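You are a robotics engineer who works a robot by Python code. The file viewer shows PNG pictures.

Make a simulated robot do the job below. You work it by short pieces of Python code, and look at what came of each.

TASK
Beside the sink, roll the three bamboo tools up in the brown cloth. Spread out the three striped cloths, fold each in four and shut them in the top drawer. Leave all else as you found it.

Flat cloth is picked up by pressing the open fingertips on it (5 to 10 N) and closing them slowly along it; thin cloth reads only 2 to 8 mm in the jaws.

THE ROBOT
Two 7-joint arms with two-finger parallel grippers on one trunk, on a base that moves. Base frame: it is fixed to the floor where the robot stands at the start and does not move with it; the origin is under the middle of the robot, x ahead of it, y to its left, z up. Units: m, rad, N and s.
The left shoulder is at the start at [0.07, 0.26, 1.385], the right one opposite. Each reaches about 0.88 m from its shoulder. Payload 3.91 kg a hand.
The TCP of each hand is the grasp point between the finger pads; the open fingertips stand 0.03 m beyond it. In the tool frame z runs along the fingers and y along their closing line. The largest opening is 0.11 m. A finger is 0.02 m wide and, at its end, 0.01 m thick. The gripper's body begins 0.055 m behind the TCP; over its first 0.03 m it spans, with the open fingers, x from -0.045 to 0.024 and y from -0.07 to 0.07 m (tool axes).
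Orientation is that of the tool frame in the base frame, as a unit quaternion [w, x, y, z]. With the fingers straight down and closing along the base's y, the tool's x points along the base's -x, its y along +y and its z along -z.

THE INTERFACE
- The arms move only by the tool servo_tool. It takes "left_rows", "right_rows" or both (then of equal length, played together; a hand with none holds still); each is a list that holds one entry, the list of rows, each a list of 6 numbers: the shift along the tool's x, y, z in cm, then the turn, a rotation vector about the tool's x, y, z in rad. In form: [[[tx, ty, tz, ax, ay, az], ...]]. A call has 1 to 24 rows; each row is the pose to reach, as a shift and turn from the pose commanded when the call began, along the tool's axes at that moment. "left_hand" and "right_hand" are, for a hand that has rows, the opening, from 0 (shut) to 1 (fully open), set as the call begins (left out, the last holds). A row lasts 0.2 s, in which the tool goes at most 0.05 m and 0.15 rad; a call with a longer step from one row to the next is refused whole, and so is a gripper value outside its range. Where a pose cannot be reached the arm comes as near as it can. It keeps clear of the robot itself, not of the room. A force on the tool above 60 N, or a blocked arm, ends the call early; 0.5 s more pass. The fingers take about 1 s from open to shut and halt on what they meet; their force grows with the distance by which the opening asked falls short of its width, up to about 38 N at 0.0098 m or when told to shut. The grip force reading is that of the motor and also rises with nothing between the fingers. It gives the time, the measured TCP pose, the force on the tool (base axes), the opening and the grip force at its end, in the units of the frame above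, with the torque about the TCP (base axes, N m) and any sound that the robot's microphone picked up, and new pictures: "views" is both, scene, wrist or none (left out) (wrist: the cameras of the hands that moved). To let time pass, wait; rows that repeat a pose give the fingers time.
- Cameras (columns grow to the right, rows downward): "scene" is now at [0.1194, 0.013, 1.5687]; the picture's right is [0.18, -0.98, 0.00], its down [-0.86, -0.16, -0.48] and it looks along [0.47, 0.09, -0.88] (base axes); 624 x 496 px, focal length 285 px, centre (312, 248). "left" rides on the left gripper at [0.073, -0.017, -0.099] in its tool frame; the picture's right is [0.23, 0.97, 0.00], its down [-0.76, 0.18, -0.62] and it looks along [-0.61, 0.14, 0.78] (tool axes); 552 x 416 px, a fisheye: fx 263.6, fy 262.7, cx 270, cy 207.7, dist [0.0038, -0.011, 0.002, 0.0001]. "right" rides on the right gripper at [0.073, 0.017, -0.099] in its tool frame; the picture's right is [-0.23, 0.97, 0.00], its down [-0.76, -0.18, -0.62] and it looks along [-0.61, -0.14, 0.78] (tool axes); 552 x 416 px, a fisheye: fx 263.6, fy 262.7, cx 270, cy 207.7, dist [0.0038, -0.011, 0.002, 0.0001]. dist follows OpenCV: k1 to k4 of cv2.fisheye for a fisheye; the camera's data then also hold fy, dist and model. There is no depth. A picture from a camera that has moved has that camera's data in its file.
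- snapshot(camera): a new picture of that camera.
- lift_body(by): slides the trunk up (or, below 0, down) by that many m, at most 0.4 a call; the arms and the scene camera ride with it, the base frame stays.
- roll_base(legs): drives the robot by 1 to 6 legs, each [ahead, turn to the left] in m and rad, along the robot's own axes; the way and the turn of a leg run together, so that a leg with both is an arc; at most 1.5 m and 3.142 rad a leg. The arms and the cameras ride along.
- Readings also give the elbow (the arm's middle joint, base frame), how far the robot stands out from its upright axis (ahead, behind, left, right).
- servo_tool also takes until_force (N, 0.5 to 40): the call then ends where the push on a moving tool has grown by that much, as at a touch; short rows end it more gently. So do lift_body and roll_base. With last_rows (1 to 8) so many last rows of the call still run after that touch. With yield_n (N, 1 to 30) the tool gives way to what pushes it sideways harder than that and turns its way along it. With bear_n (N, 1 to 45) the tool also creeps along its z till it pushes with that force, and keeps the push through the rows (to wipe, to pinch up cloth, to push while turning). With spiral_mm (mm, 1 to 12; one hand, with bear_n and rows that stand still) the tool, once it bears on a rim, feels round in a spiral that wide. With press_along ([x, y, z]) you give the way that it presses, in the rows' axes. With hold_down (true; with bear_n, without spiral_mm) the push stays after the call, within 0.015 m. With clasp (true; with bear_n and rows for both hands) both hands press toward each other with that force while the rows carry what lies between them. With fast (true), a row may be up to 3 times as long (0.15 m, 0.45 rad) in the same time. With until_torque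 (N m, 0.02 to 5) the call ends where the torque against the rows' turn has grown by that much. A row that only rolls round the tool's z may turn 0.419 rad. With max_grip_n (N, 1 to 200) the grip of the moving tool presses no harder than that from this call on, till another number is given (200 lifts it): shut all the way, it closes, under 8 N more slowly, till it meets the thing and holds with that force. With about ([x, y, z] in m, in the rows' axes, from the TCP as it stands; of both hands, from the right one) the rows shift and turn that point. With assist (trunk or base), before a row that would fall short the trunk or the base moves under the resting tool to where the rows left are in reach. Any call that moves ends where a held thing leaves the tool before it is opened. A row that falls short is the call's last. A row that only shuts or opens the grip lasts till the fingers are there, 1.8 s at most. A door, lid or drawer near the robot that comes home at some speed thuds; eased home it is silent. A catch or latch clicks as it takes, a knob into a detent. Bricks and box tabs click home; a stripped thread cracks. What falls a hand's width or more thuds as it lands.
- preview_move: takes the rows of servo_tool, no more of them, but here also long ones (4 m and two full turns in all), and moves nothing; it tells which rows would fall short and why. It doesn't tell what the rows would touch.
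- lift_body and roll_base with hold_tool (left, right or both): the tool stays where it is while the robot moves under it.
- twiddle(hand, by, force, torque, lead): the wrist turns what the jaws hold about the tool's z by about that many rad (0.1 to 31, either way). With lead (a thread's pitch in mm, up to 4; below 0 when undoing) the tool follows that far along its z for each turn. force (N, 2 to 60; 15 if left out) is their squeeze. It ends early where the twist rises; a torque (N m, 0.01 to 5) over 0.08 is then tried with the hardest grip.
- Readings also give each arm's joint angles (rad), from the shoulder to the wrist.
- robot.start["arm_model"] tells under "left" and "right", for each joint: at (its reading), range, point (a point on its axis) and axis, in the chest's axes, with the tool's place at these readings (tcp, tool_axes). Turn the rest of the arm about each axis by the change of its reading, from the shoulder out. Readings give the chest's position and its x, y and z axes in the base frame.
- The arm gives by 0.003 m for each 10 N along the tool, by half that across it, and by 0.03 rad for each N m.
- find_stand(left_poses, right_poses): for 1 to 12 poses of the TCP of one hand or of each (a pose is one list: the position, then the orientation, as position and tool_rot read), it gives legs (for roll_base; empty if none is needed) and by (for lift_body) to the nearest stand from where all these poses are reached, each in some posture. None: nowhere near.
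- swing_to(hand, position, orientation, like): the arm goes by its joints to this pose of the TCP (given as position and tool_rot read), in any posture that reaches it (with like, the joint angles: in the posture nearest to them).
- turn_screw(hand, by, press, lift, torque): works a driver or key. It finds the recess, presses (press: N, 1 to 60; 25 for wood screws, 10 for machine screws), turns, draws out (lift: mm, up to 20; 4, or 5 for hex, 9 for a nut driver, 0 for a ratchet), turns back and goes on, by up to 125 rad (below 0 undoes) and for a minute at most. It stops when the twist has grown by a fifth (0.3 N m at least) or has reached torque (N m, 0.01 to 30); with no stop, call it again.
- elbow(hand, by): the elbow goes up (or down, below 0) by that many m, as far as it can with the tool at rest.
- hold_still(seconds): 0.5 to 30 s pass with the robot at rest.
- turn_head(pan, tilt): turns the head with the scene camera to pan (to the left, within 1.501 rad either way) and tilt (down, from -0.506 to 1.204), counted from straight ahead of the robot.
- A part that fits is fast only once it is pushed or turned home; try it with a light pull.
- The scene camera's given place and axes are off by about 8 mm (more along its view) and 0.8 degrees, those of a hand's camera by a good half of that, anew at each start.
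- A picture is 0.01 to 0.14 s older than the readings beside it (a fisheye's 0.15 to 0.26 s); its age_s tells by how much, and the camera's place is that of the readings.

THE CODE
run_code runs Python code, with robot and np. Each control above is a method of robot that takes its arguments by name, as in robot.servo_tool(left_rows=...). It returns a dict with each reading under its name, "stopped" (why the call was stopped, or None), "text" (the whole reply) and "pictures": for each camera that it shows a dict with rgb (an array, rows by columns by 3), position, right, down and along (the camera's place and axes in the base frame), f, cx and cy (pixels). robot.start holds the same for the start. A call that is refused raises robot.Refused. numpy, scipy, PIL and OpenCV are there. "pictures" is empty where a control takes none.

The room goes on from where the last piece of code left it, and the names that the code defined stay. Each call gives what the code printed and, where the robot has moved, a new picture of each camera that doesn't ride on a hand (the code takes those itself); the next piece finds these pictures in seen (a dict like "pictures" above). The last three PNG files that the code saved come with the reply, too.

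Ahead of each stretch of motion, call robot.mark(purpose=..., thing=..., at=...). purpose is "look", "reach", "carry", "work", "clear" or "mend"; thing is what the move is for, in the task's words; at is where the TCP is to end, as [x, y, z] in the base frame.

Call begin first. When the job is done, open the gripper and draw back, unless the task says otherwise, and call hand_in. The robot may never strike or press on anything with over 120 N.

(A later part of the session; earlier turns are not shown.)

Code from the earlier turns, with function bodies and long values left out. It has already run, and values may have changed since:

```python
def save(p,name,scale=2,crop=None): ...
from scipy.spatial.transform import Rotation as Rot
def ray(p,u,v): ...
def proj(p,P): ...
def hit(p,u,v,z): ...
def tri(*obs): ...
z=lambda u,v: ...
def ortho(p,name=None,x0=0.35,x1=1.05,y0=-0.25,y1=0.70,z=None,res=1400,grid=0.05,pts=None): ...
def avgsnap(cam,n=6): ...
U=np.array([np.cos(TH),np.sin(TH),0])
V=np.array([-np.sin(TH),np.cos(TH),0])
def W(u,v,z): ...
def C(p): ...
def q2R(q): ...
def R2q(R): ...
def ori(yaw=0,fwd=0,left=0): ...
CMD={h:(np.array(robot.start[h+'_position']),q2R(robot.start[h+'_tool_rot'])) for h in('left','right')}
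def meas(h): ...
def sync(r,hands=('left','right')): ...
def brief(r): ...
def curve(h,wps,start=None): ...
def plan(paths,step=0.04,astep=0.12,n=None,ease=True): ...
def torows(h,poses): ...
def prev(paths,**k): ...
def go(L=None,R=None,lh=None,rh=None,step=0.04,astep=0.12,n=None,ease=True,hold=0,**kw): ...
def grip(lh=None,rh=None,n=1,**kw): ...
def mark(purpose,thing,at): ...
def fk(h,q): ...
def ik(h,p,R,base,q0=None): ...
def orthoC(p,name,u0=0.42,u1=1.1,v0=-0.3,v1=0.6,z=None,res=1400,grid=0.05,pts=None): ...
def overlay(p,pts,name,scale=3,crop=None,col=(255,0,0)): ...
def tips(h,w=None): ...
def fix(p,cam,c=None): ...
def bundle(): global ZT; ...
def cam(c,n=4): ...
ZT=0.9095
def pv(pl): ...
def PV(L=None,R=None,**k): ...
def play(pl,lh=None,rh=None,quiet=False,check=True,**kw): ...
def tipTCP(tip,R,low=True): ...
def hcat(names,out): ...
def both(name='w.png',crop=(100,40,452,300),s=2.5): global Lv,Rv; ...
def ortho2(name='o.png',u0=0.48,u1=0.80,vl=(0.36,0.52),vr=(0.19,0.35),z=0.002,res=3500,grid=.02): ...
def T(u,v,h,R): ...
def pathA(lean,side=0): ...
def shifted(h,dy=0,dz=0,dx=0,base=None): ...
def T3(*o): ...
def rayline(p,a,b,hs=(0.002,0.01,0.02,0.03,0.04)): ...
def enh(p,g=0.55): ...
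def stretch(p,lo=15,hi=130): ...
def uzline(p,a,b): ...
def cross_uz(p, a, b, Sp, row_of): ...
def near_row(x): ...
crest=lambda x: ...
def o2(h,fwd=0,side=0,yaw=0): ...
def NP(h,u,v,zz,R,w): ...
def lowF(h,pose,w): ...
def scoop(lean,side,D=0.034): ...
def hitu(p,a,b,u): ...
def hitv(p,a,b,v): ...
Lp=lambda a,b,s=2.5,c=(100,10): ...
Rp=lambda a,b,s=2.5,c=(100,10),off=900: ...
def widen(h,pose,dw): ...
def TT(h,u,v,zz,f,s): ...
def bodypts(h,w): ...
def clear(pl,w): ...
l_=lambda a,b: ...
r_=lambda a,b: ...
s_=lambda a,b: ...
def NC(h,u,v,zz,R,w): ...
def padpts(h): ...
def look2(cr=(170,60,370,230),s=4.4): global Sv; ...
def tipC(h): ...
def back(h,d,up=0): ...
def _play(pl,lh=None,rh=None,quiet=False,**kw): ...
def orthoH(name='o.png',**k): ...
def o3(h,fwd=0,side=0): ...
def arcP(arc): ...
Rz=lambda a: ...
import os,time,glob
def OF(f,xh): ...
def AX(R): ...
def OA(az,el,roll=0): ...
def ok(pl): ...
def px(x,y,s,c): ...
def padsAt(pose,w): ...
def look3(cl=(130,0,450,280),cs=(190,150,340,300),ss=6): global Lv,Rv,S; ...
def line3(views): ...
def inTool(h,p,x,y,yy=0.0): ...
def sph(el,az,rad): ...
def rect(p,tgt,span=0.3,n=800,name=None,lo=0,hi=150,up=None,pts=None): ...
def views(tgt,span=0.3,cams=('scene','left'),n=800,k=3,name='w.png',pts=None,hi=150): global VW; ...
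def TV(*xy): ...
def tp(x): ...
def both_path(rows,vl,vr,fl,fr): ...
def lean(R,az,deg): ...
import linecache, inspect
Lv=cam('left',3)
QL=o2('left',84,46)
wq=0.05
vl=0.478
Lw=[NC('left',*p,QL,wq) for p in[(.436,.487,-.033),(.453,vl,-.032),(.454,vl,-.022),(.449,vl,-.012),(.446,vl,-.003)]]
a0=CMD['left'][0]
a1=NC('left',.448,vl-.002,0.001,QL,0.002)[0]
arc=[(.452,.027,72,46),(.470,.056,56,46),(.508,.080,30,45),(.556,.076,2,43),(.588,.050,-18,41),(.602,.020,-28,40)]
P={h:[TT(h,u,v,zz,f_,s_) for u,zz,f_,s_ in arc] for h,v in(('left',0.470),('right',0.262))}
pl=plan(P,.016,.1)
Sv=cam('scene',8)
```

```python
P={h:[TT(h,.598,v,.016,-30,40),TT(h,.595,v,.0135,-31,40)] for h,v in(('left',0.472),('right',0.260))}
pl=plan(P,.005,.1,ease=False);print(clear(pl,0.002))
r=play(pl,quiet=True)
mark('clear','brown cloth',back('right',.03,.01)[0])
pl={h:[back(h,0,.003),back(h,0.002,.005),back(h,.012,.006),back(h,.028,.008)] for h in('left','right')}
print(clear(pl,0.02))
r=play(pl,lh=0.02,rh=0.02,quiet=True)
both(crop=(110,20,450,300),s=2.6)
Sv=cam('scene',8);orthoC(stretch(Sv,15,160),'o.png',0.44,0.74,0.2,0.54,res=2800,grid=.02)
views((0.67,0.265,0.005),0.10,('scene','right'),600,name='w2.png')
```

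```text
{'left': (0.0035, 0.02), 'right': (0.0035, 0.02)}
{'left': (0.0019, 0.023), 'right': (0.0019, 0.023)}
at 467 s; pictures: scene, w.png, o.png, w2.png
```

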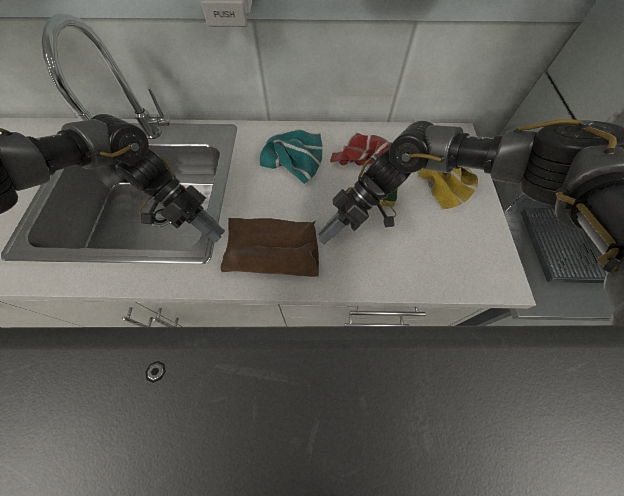

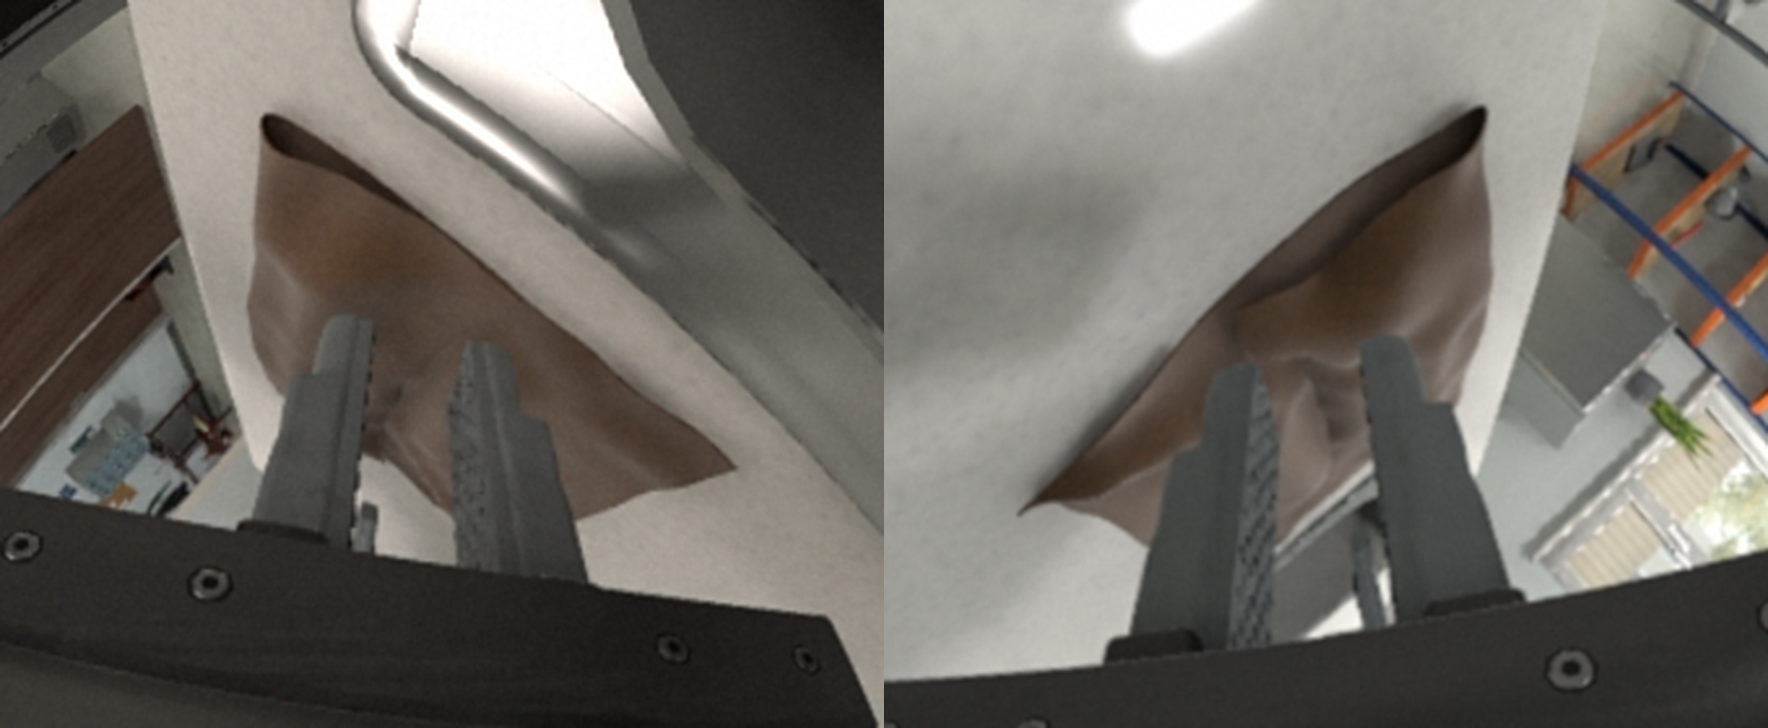

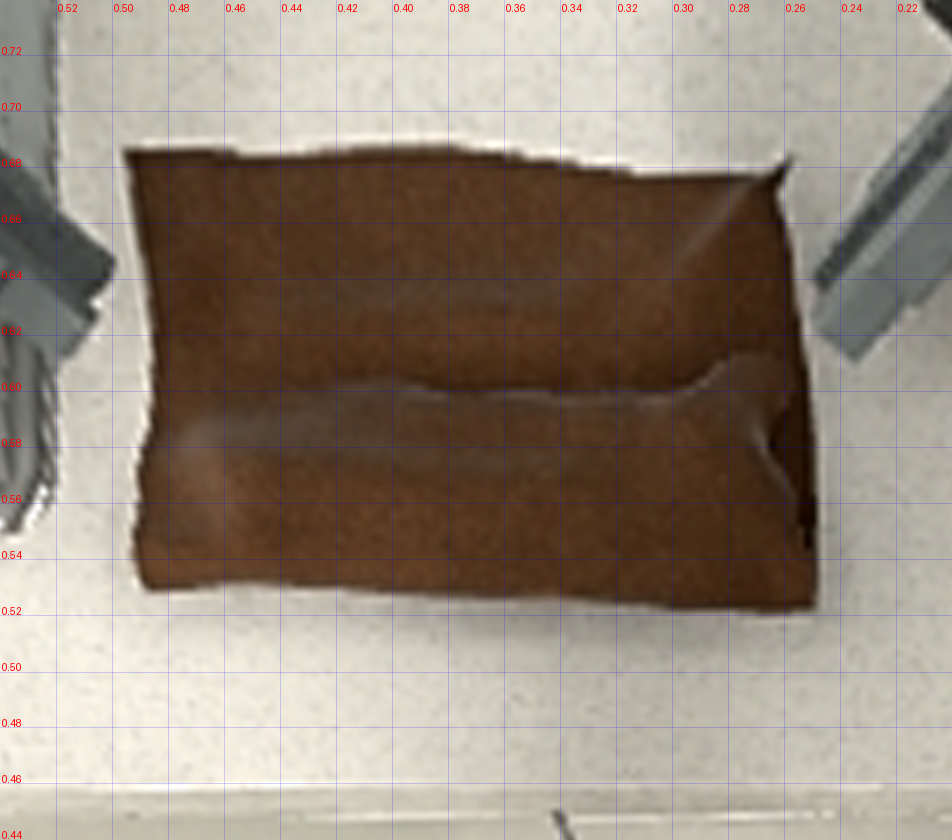

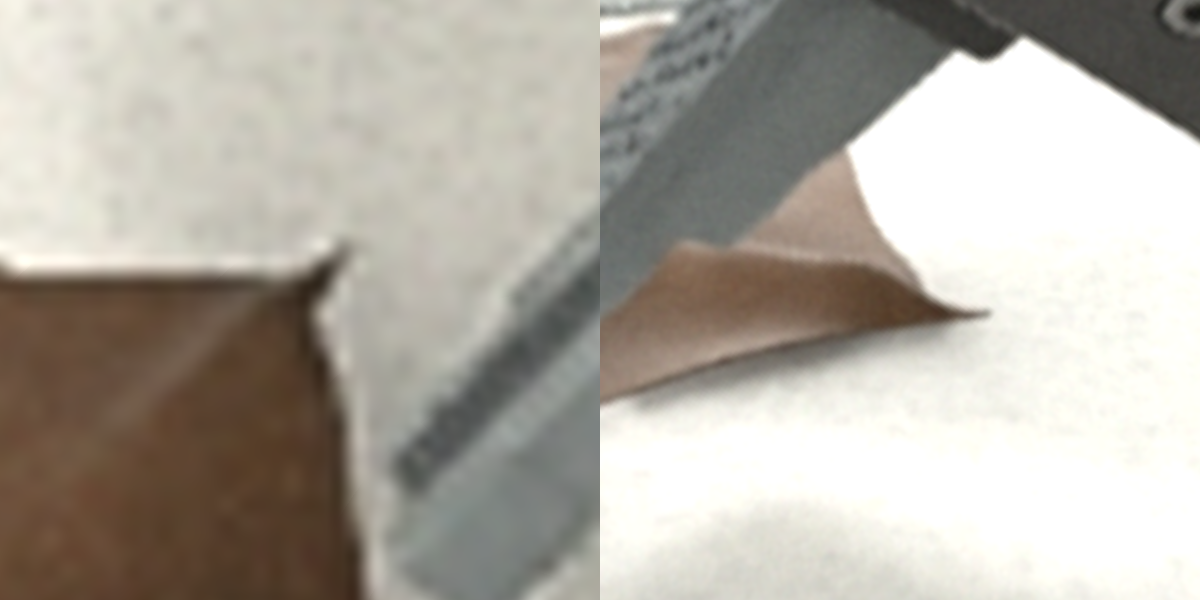

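```python
import re
out=[]
for n in range(1,186):
    s=''.join(linecache.getlines('code%d'%n))
    if re.search(r'max_grip_n=7\.5',s):
        out.append(n)
print(out)
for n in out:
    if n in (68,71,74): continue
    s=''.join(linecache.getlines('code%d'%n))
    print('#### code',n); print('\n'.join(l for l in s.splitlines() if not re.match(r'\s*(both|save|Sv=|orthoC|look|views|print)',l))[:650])
```

```text
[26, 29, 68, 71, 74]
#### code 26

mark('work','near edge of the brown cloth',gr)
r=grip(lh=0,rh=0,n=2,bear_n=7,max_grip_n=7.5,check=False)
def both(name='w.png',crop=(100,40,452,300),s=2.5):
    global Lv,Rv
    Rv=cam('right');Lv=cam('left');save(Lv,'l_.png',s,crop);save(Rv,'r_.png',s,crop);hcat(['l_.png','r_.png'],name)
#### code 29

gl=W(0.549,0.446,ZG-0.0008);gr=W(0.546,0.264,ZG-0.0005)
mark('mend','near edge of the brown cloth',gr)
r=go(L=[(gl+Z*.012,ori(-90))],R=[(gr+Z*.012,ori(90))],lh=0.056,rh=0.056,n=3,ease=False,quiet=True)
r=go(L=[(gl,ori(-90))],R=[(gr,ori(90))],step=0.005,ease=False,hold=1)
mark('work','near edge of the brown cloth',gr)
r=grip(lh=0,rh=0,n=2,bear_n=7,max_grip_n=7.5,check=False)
at 467 s; pictures: none, as the robot has not moved
```

```python
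print(TV((345,245),(990,313)),TV((280,290),(865,265)))
print('left corner',T3((Lv,110+738/2.6,20+467/2.6),(Sv,*proj(Sv,W(.686,.495,ZT)))))
def oF(h,yaw,fwd,side):
    s=1 if h=='right' else -1
    return Rot.from_rotvec(-np.radians(fwd)*V)*Rot.from_rotvec(np.radians(side*s)*U)*ori(yaw)
QL=ori(-180,-8);QR=oF('right',135,-8,8)
Lw=[T(.645,.50,.045,oF('left',-125,-18,22)),T(.674,.470,.035,oF('left',-170,-9,4)),T(.678,.464,.018,QL)]
Rw=[T(.645,.24,.04,oF('right',105,-20,28)),T(.670,.26,.032,oF('right',130,-10,11)),T(.673,.265,.020,QR)]
pl=plan({'left':Lw,'right':Rw},.03,.13);print(len(pl['left']),clear(pl,.048),pv(pl)['text'][:300])
```

```text
(array([0.6826, 0.2576, 0.0038]), [0.0007, 0.0007]) (array([0.6662, 0.2682, 0.0115]), [0.0014, 0.0014])
left corner (array([0.6838, 0.4938, 0.0033]), [0.0, 0.0])
16 {'left': (0.0166, 0.0513), 'right': (0.018, 0.0495)} every row is in reach
at 467 s; pictures: scene
```

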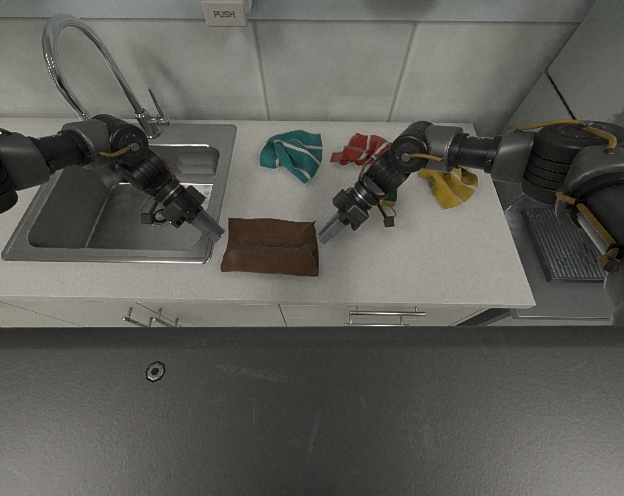

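```python
QR=oF('right',135,-6,0)
Rw=[T(.645,.24,.04,oF('right',105,-20,26)),T(.667,.262,.033,oF('right',130,-9,6)),T(.670,.266,.020,QR)]
pl=plan({'left':Lw,'right':Rw},.03,.13)
mark('reach','far corners of the brown cloth',T(.670,.266,.002,QR)[0])
r=play(pl,lh=0.048,rh=0.03,max_grip_n=200)
both(crop=(60,0,500,330),s=2)
ortho2(u0=0.60,u1=0.72,vl=(0.40,0.52),vr=(0.21,0.33),res=6000,grid=.01)
```

```text
t=470.3 stop=None
  l uvz=[0.6828 0.4633 0.9574] F=[-0.2 -0.4  0.5] w=0.0479 g=0.1 q=[ 1.55  0.29 -2.19  1.38 -1.    0.22 -0.47]
  r uvz=[0.6737 0.266  0.9593] F=[1.2 0.5 0.3] w=0.0296 g=0.1 q=[ 1.52 -0.16 -2.2   1.14 -1.    0.3   0.61]
  left joints allow a turn about the tool's z of: [2.618, -3.665]
  right joints allow a turn about the tool's z of: [2.618, -3.84]
at 470 s; pictures: scene, w.png, o.png
```

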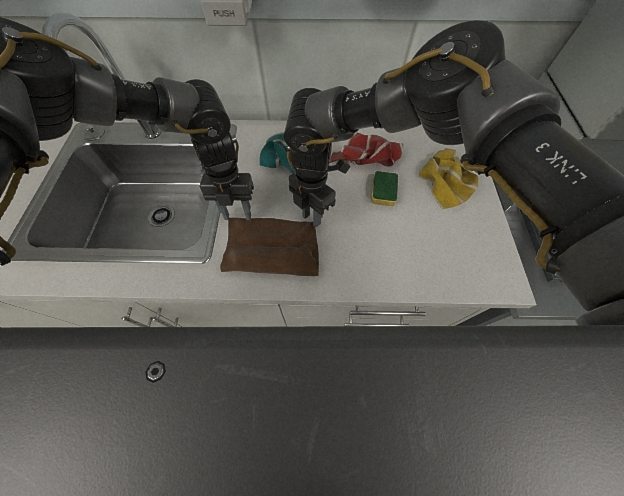

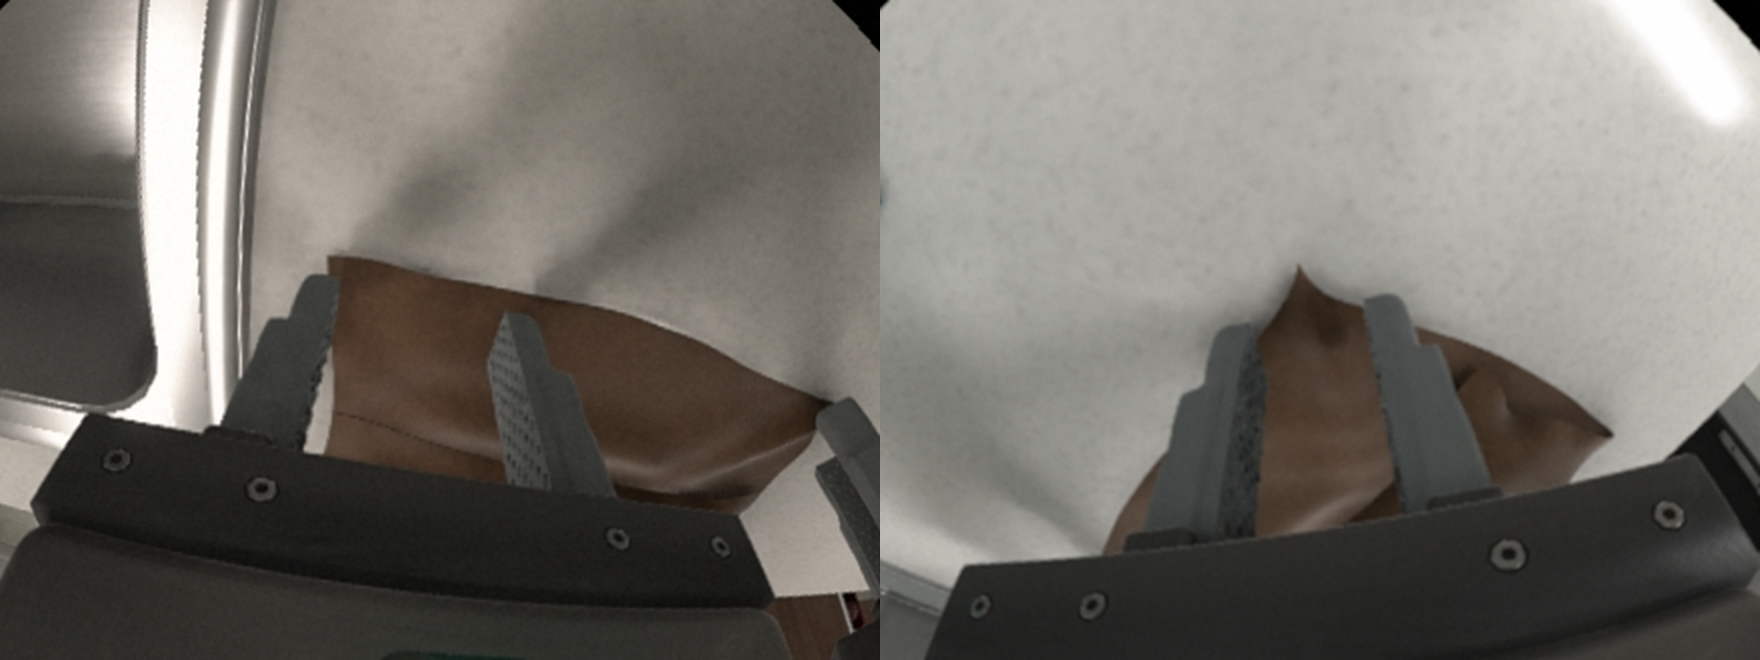

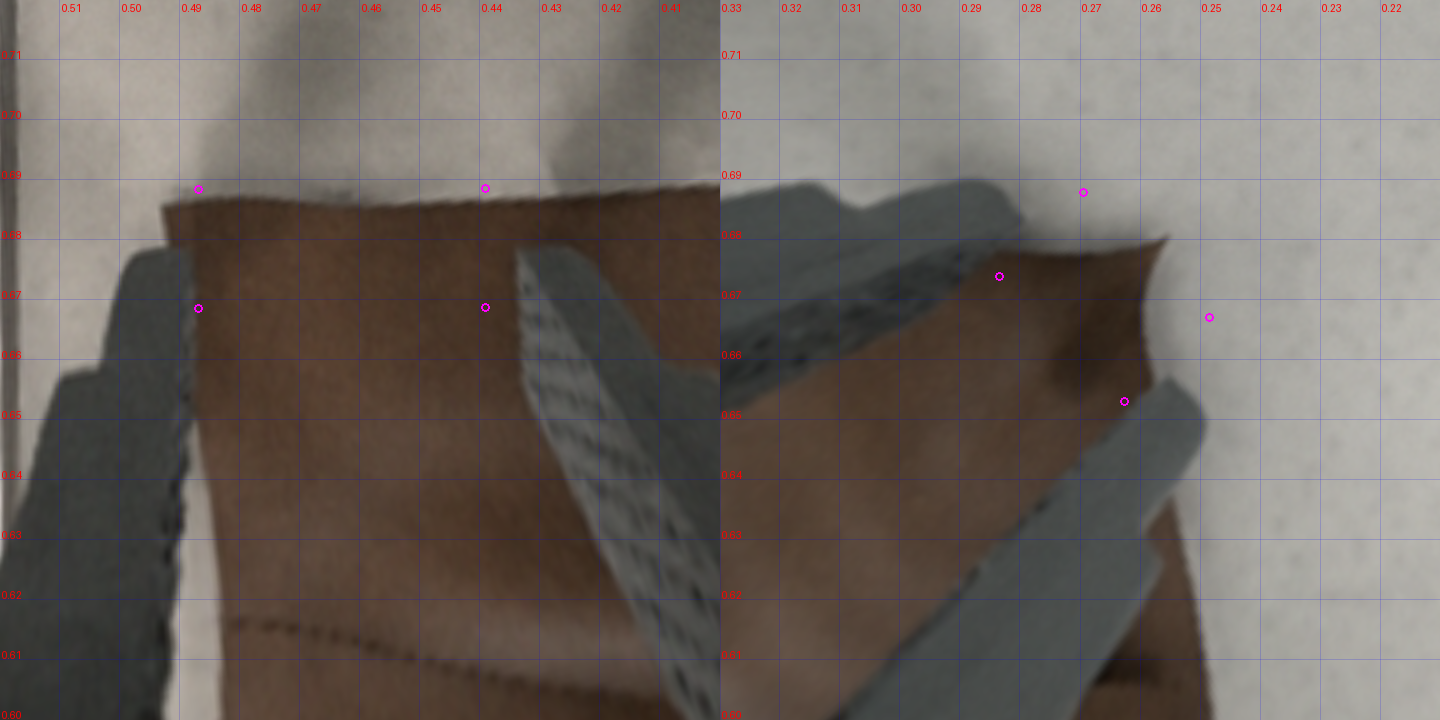

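```python
QL=ori(-180,0,0.3);QR=oF('right',135,-1,0)
r=go([T(.6775,.461,.007,QL),T(.6775,.461,-.0010,QL)],[T(.669,.267,.008,QR),T(.669,.267,.0002,QR)],step=.007,ease=False,hold=2)
for h in('left','right'): print(h,'M',C(r[h+'_moment']).round(3),AX(meas(h)[1]))
both(crop=(130,40,430,260),s=3)
```

```text
t=471.4 stop=None
  l uvz=[0.6776 0.46   0.9418] F=[0.  0.2 9. ] w=0.0479 g=0.0 q=[ 1.52  0.33 -2.19  1.51 -0.94 -0.01 -0.4 ]
  r uvz=[0.6697 0.2676 0.9413] F=[1.  0.7 5.3] w=0.0296 g=0.2 q=[ 1.49 -0.15 -2.2   1.2  -0.96  0.16  0.66]
  left joints allow a turn about the tool's z of: [2.793, -3.665]
  right joints allow a turn about the tool's z of: [2.618, -3.84]
left M [0.217 0.042 0.01 ] [[ 1.    0.    0.01]
 [ 0.   -1.   -0.  ]
 [ 0.01  0.   -1.  ]]
right M [0.028 0.057 0.01 ] [[ 0.71 -0.71 -0.02]
 [-0.71 -0.71  0.01]
 [-0.02  0.   -1.  ]]
at 471 s; pictures: scene, w.png
```

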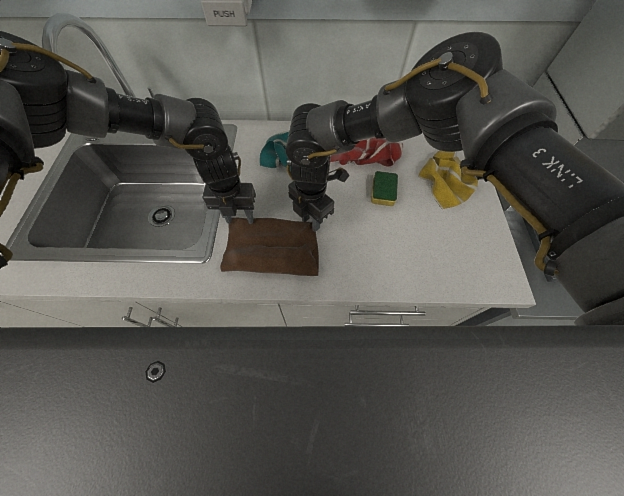

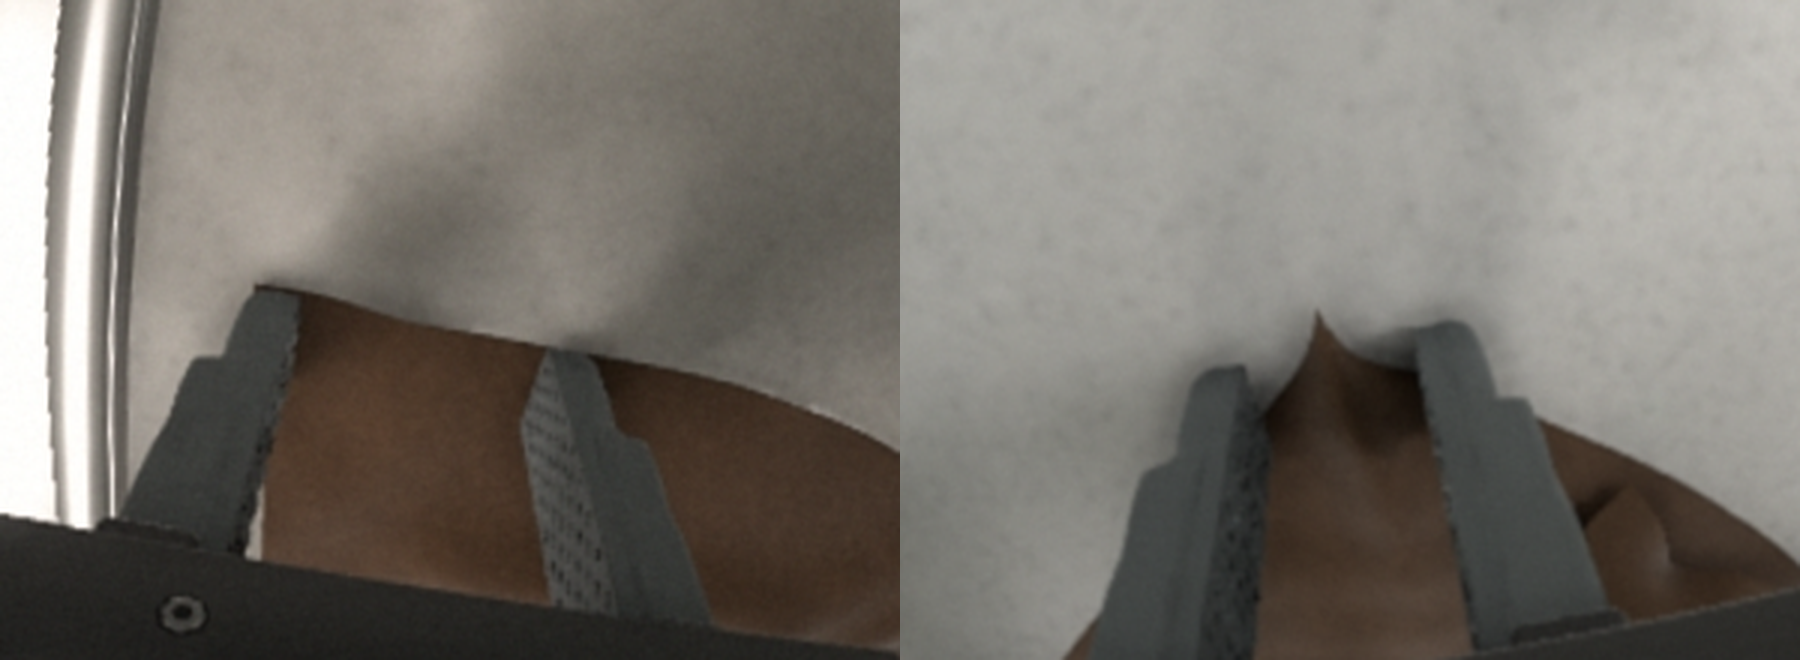

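```python
QL=ori(-180,0,1.3)
r=play({'left':[T(.6775,.4605,-.0009,QL)]*3})
for h in('left',): print(h,'M',C(r[h+'_moment']).round(3),np.round(C(meas(h)[1].apply([0,1,0])),4))
```

```text
t=472.1 stop=None
  l uvz=[0.6777 0.4596 0.942 ] F=[0.  0.9 7.8] w=0.0475 g=0.1 q=[ 1.53  0.32 -2.19  1.5  -0.95 -0.01 -0.39]
  r uvz=[0.6697 0.2677 0.9413] F=[0.9 0.1 5.2] w=0.0296 g=0.1 q=[ 1.5  -0.15 -2.2   1.21 -0.96  0.16  0.66]
  left joints allow a turn about the tool's z of: [2.793, -3.665]
left M [-0.147  0.03   0.01 ] [ 0.0031 -0.9999 -0.0138]
at 472 s; pictures: scene
```

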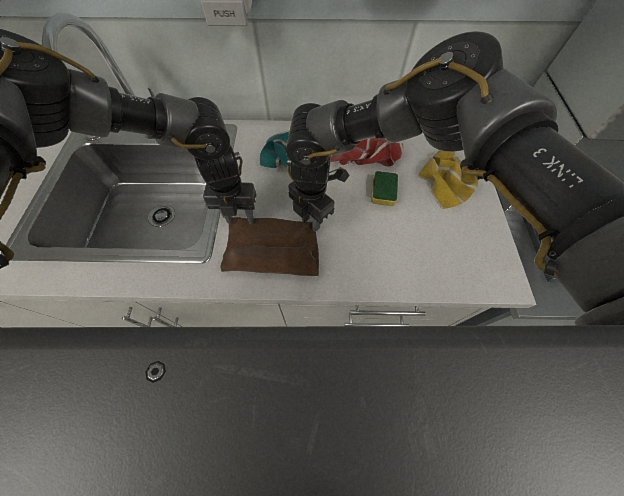

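```python
QL=ori(-180,0,0.72)
a=T(.6775,.4605,-.0009,QL);b=CMD['right']
ss=np.r_[0,0,np.linspace(.0013,.020,15)]
mark('work','far corners of the brown cloth',a[0]-V*.02)
r=play({'left':[(a[0]-V*s_,QL) for s_ in ss],'right':[b]*len(ss)},lh=0,rh=0,max_grip_n=7.5)
time.sleep(0.5)
both(crop=(130,40,430,260),s=3)
Sv=cam('scene',16);save(stretch(Sv,15,130),'s.png',8,(205,185,345,290))
```

```text
t=476.2 stop=None
  l uvz=[0.6778 0.44   0.9418] F=[-0.8  0.8  7.1] w=0.0023 g=8.9 q=[ 1.52  0.28 -2.17  1.49 -0.96 -0.   -0.37]
  r uvz=[0.6698 0.2682 0.9413] F=[1.1 1.3 4.7] w=0.0023 g=9.0 q=[ 1.49 -0.16 -2.2   1.2  -0.97  0.16  0.66]
  left joints allow a turn about the tool's z of: [2.793, -3.665]
  right joints allow a turn about the tool's z of: [2.618, -3.84]
at 476 s; pictures: scene, w.png, s.png
```

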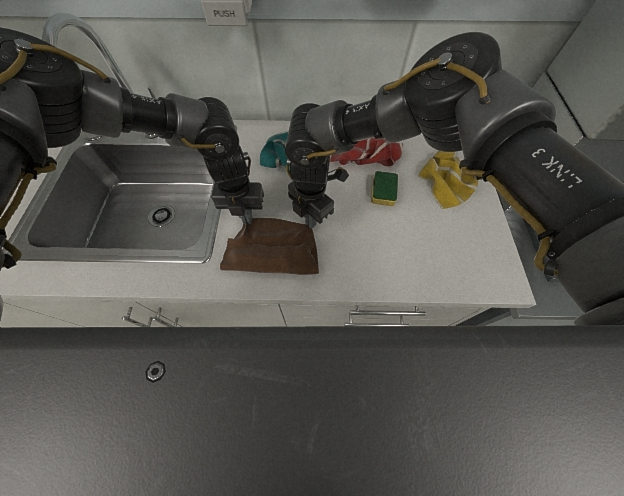

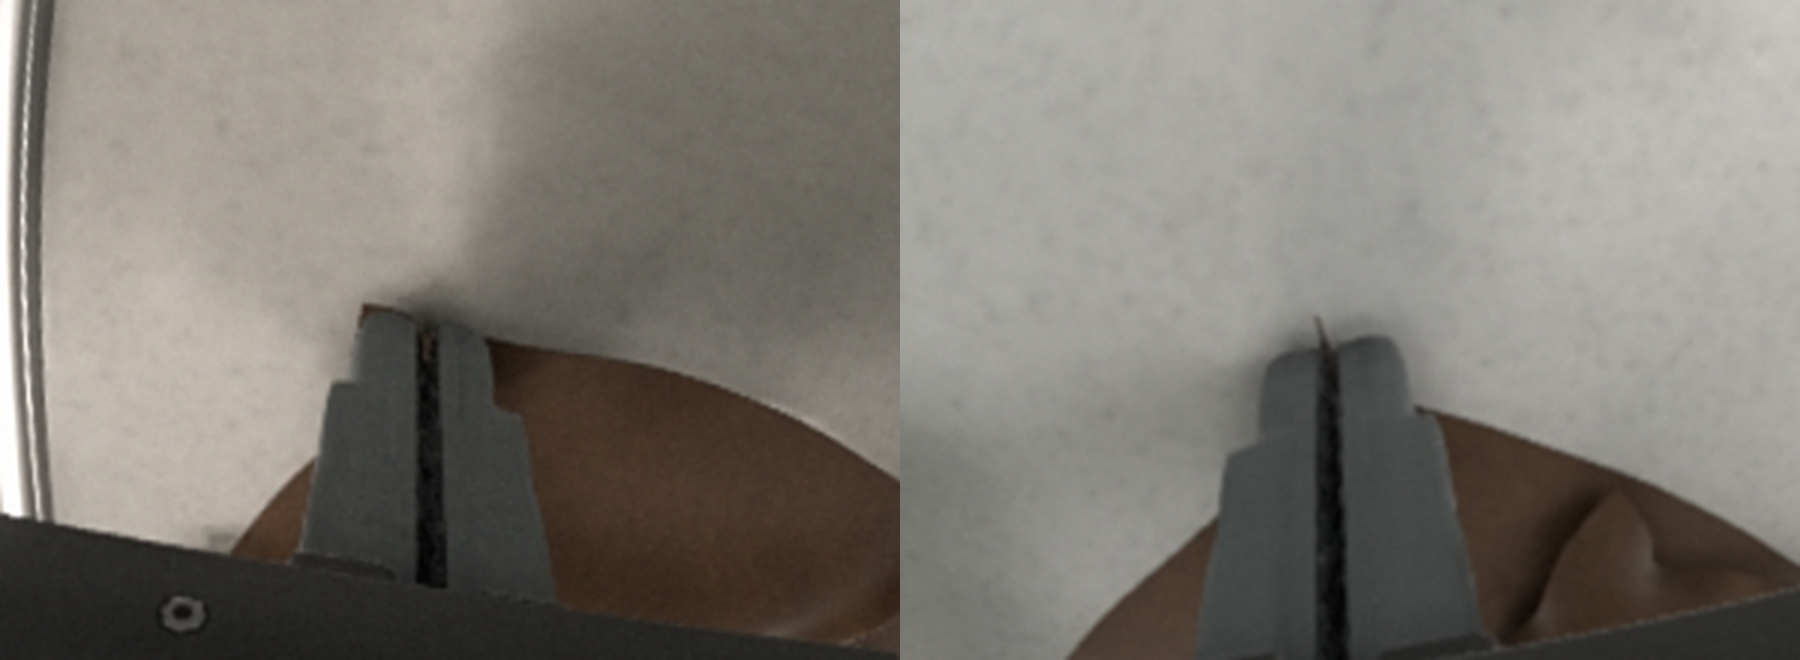

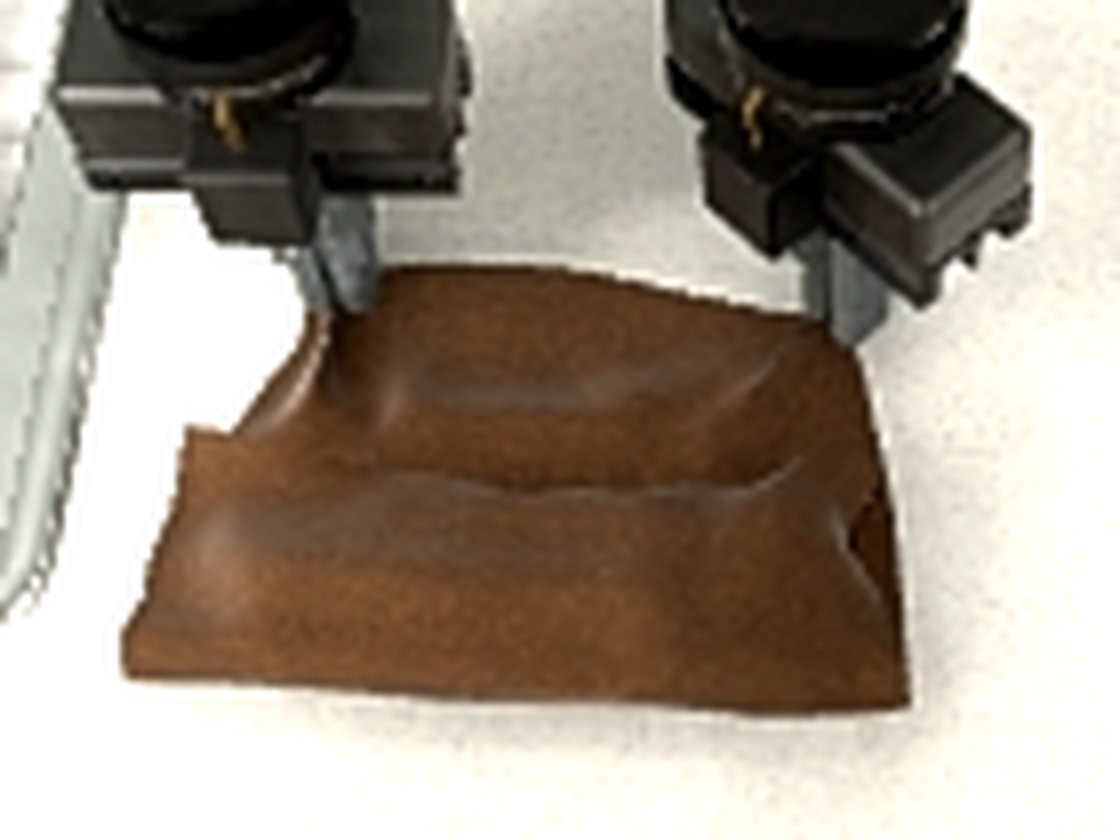

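```python
aL=[(.668,.028,4,3,-180),(.642,.062,12,9,-180),(.598,.082,20,18,-180),(.560,.080,26,32,-180),(.538,.069,42,44,-180),(.526,.058,62,42,-180)]
aR=[(.660,.026,3,3,137),(.636,.058,12,9,145),(.594,.076,20,18,157),(.558,.075,26,32,168),(.537,.065,42,44,176),(.526,.055,62,42,180)]
P={'left':[T(u,.442,zz,oF('left',y_,f_,s_)) for u,zz,f_,s_,y_ in aL],'right':[T(u,.267,zz,oF('right',y_,f_,s_)) for u,zz,f_,s_,y_ in aR]}
pl=plan(P,.018,.11);print(len(pl['left']),clear(pl,.002),pv(pl)['text'][:300])
mark('work','roll the brown cloth round the bamboo tools',P['right'][-1][0])
r=play(pl,max_grip_n=20)
both(crop=(60,0,500,330),s=2)
Sv=cam('scene',16);save(stretch(Sv,15,130),'s.png',8,(205,205,345,310))
```

```text
19 {'left': (0.0077, 0.0259), 'right': (0.0079, 0.0229)} every row is in reach
t=480.5 stop=None
  l uvz=[0.5064 0.4615 0.978 ] F=[-0.7 -4.8 -0.3] w=0.0023 g=18.4 q=[ 0.67  1.05 -2.01  2.15  0.72 -0.17 -2.17]
  r uvz=[0.506  0.2473 0.9748] F=[1.  5.1 0.6] w=0.0019 g=18.3 q=[ 0.61  0.49 -2.03  2.1   1.04 -0.62 -2.47]
  left joints allow a turn about the tool's z of: [0.873, -5.061]
  right joints allow a turn about the tool's z of: [5.585, -0.524]
at 481 s; pictures: scene, w.png, s.png
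```

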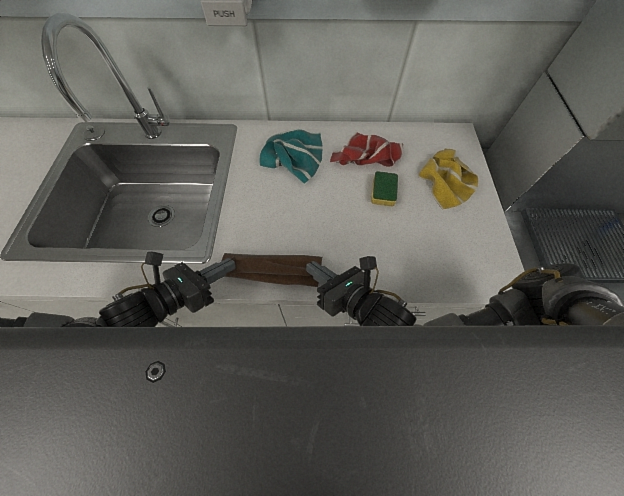

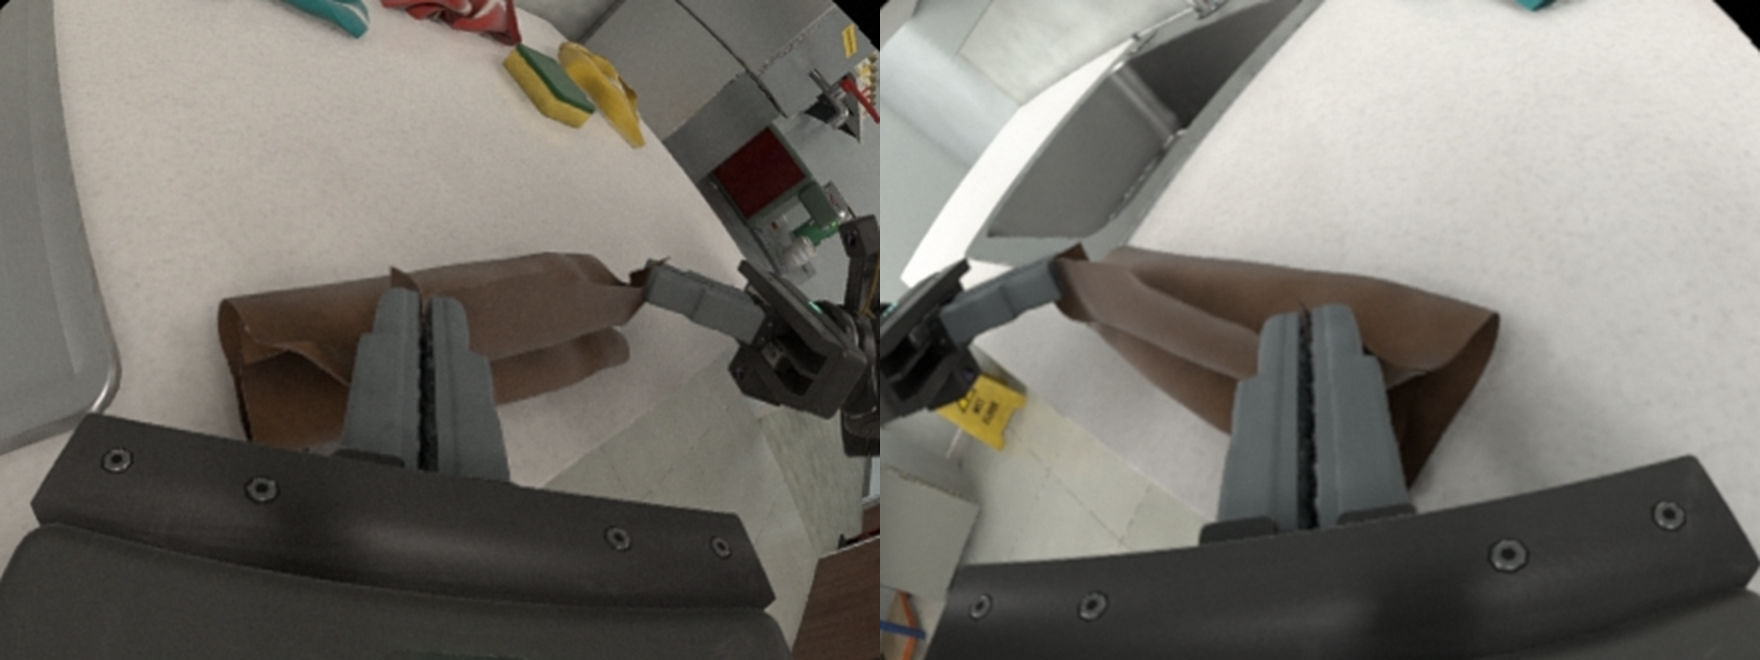

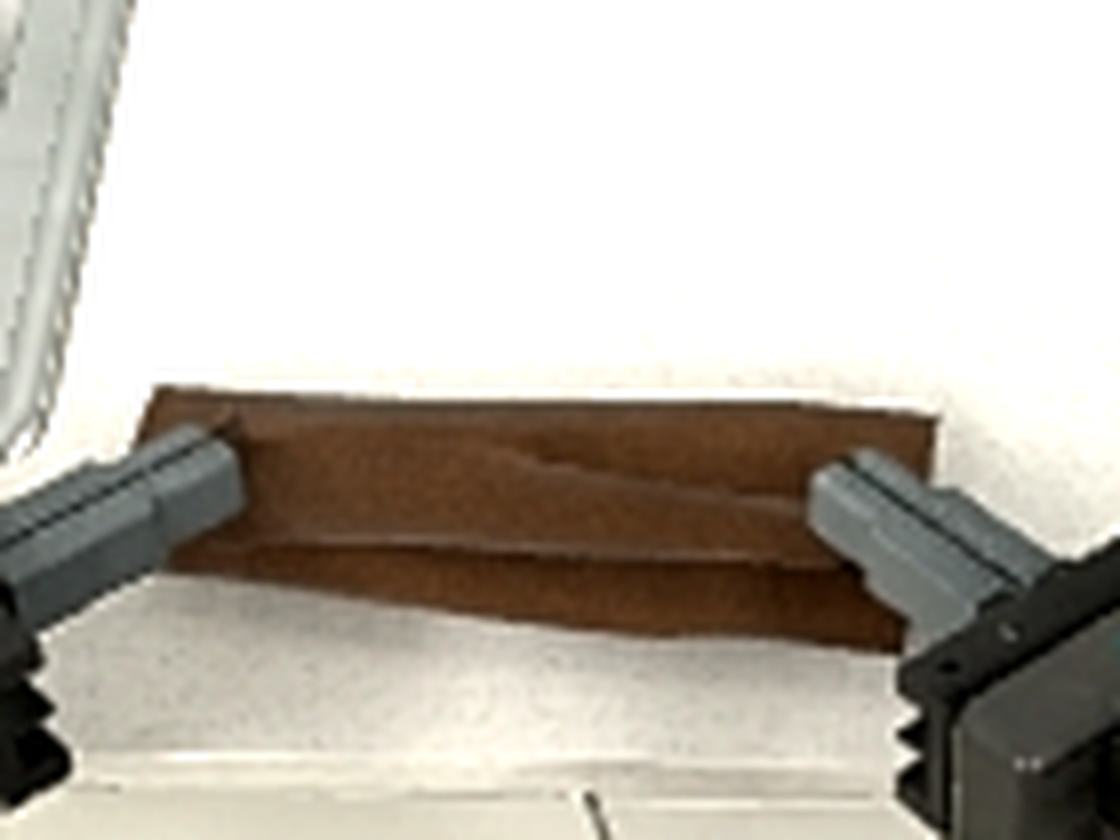

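```python
orthoC(stretch(Sv,15,130),'o.png',0.44,0.64,0.2,0.54,z=ZT+.01,res=3600,grid=.02)
views((0.53,0.36,0.03),0.30,('left','right'),900,k=8,hi=140)
```

```text
at 481 s; pictures: o.png, w.png
```

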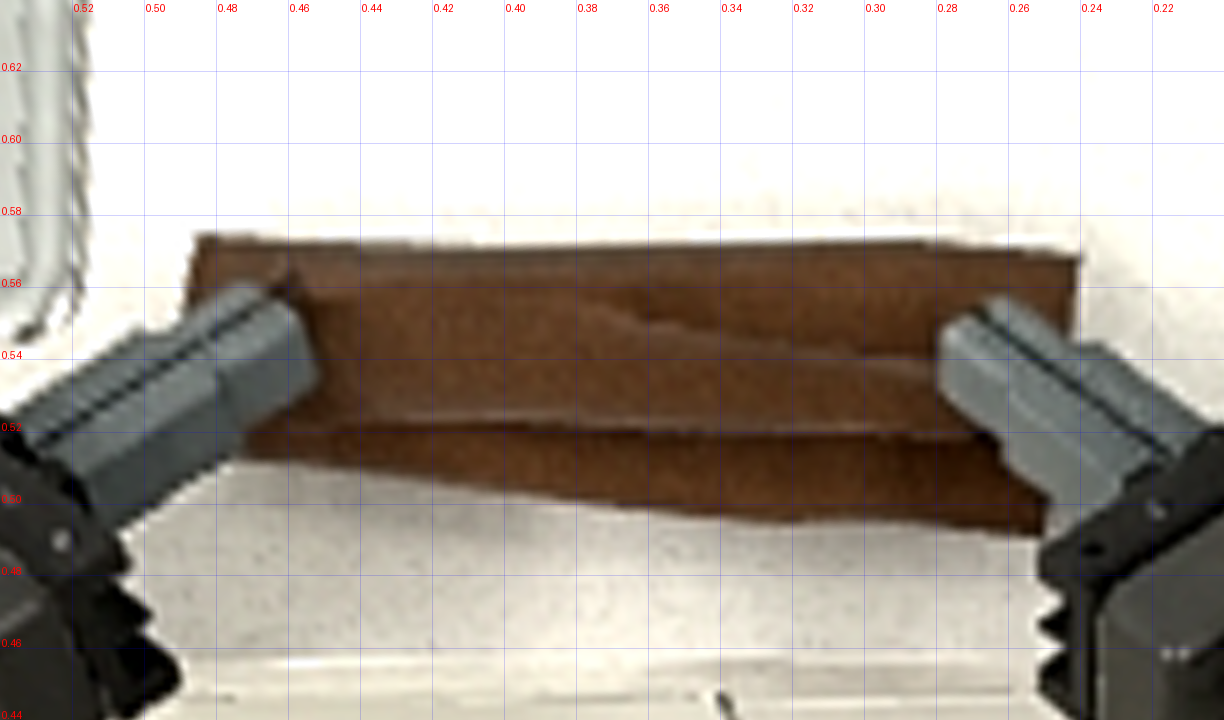

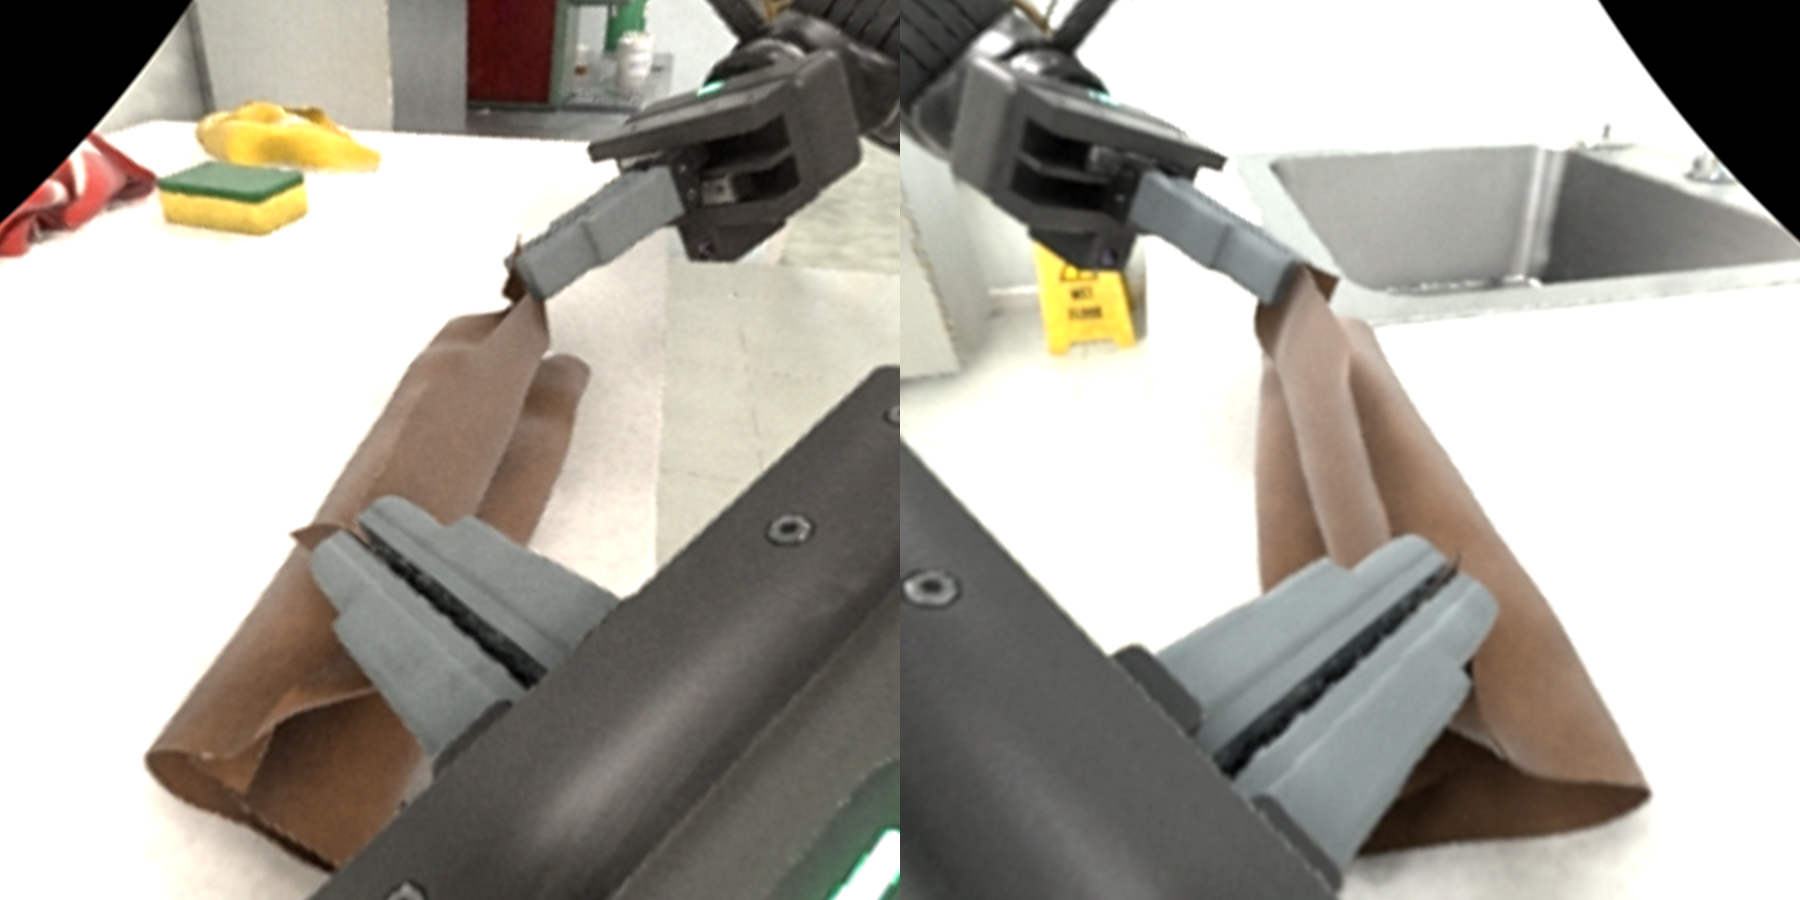

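```python
P={'left':[T(.520,.440,.059,oF('left',-170,74,39)),T(.510,.439,.057,oF('left',-160,88,33))],
   'right':[T(.519,.270,.056,oF('right',166,74,39)),T(.507,.271,.056,oF('right',152,88,33))]}
pl=plan(P,.012,.11);print(len(pl['left']),clear(pl,.002),pv(pl)['text'][:300])
r=play(pl)
Sv=cam('scene',16);orthoC(stretch(Sv,15,130),'o.png',0.44,0.64,0.2,0.54,z=ZT+.01,res=3600,grid=.02)
views((0.52,0.36,0.03),0.26,('left','right'),900,k=8,hi=140)
```

```text
6 {'left': (0.0422, -0.0059), 'right': (0.0396, -0.0035)} every row is in reach
t=482.2 stop=None
  l uvz=[0.4851 0.4553 0.9671] F=[-0.6 -0.3  0. ] w=0.0023 g=18.4 q=[ 0.36  0.85 -1.95  1.95  1.22  0.1  -2.26]
  r uvz=[0.4818 0.2548 0.9667] F=[ 0.8  0.5 -0.1] w=0.0019 g=18.4 q=[ 0.24  0.37 -1.83  1.86  1.23 -0.13 -2.46]
  left joints allow a turn about the tool's z of: [0.698, -5.236]
  right joints allow a turn about the tool's z of: [5.585, -0.524]
at 482 s; pictures: scene, o.png, w.png
```

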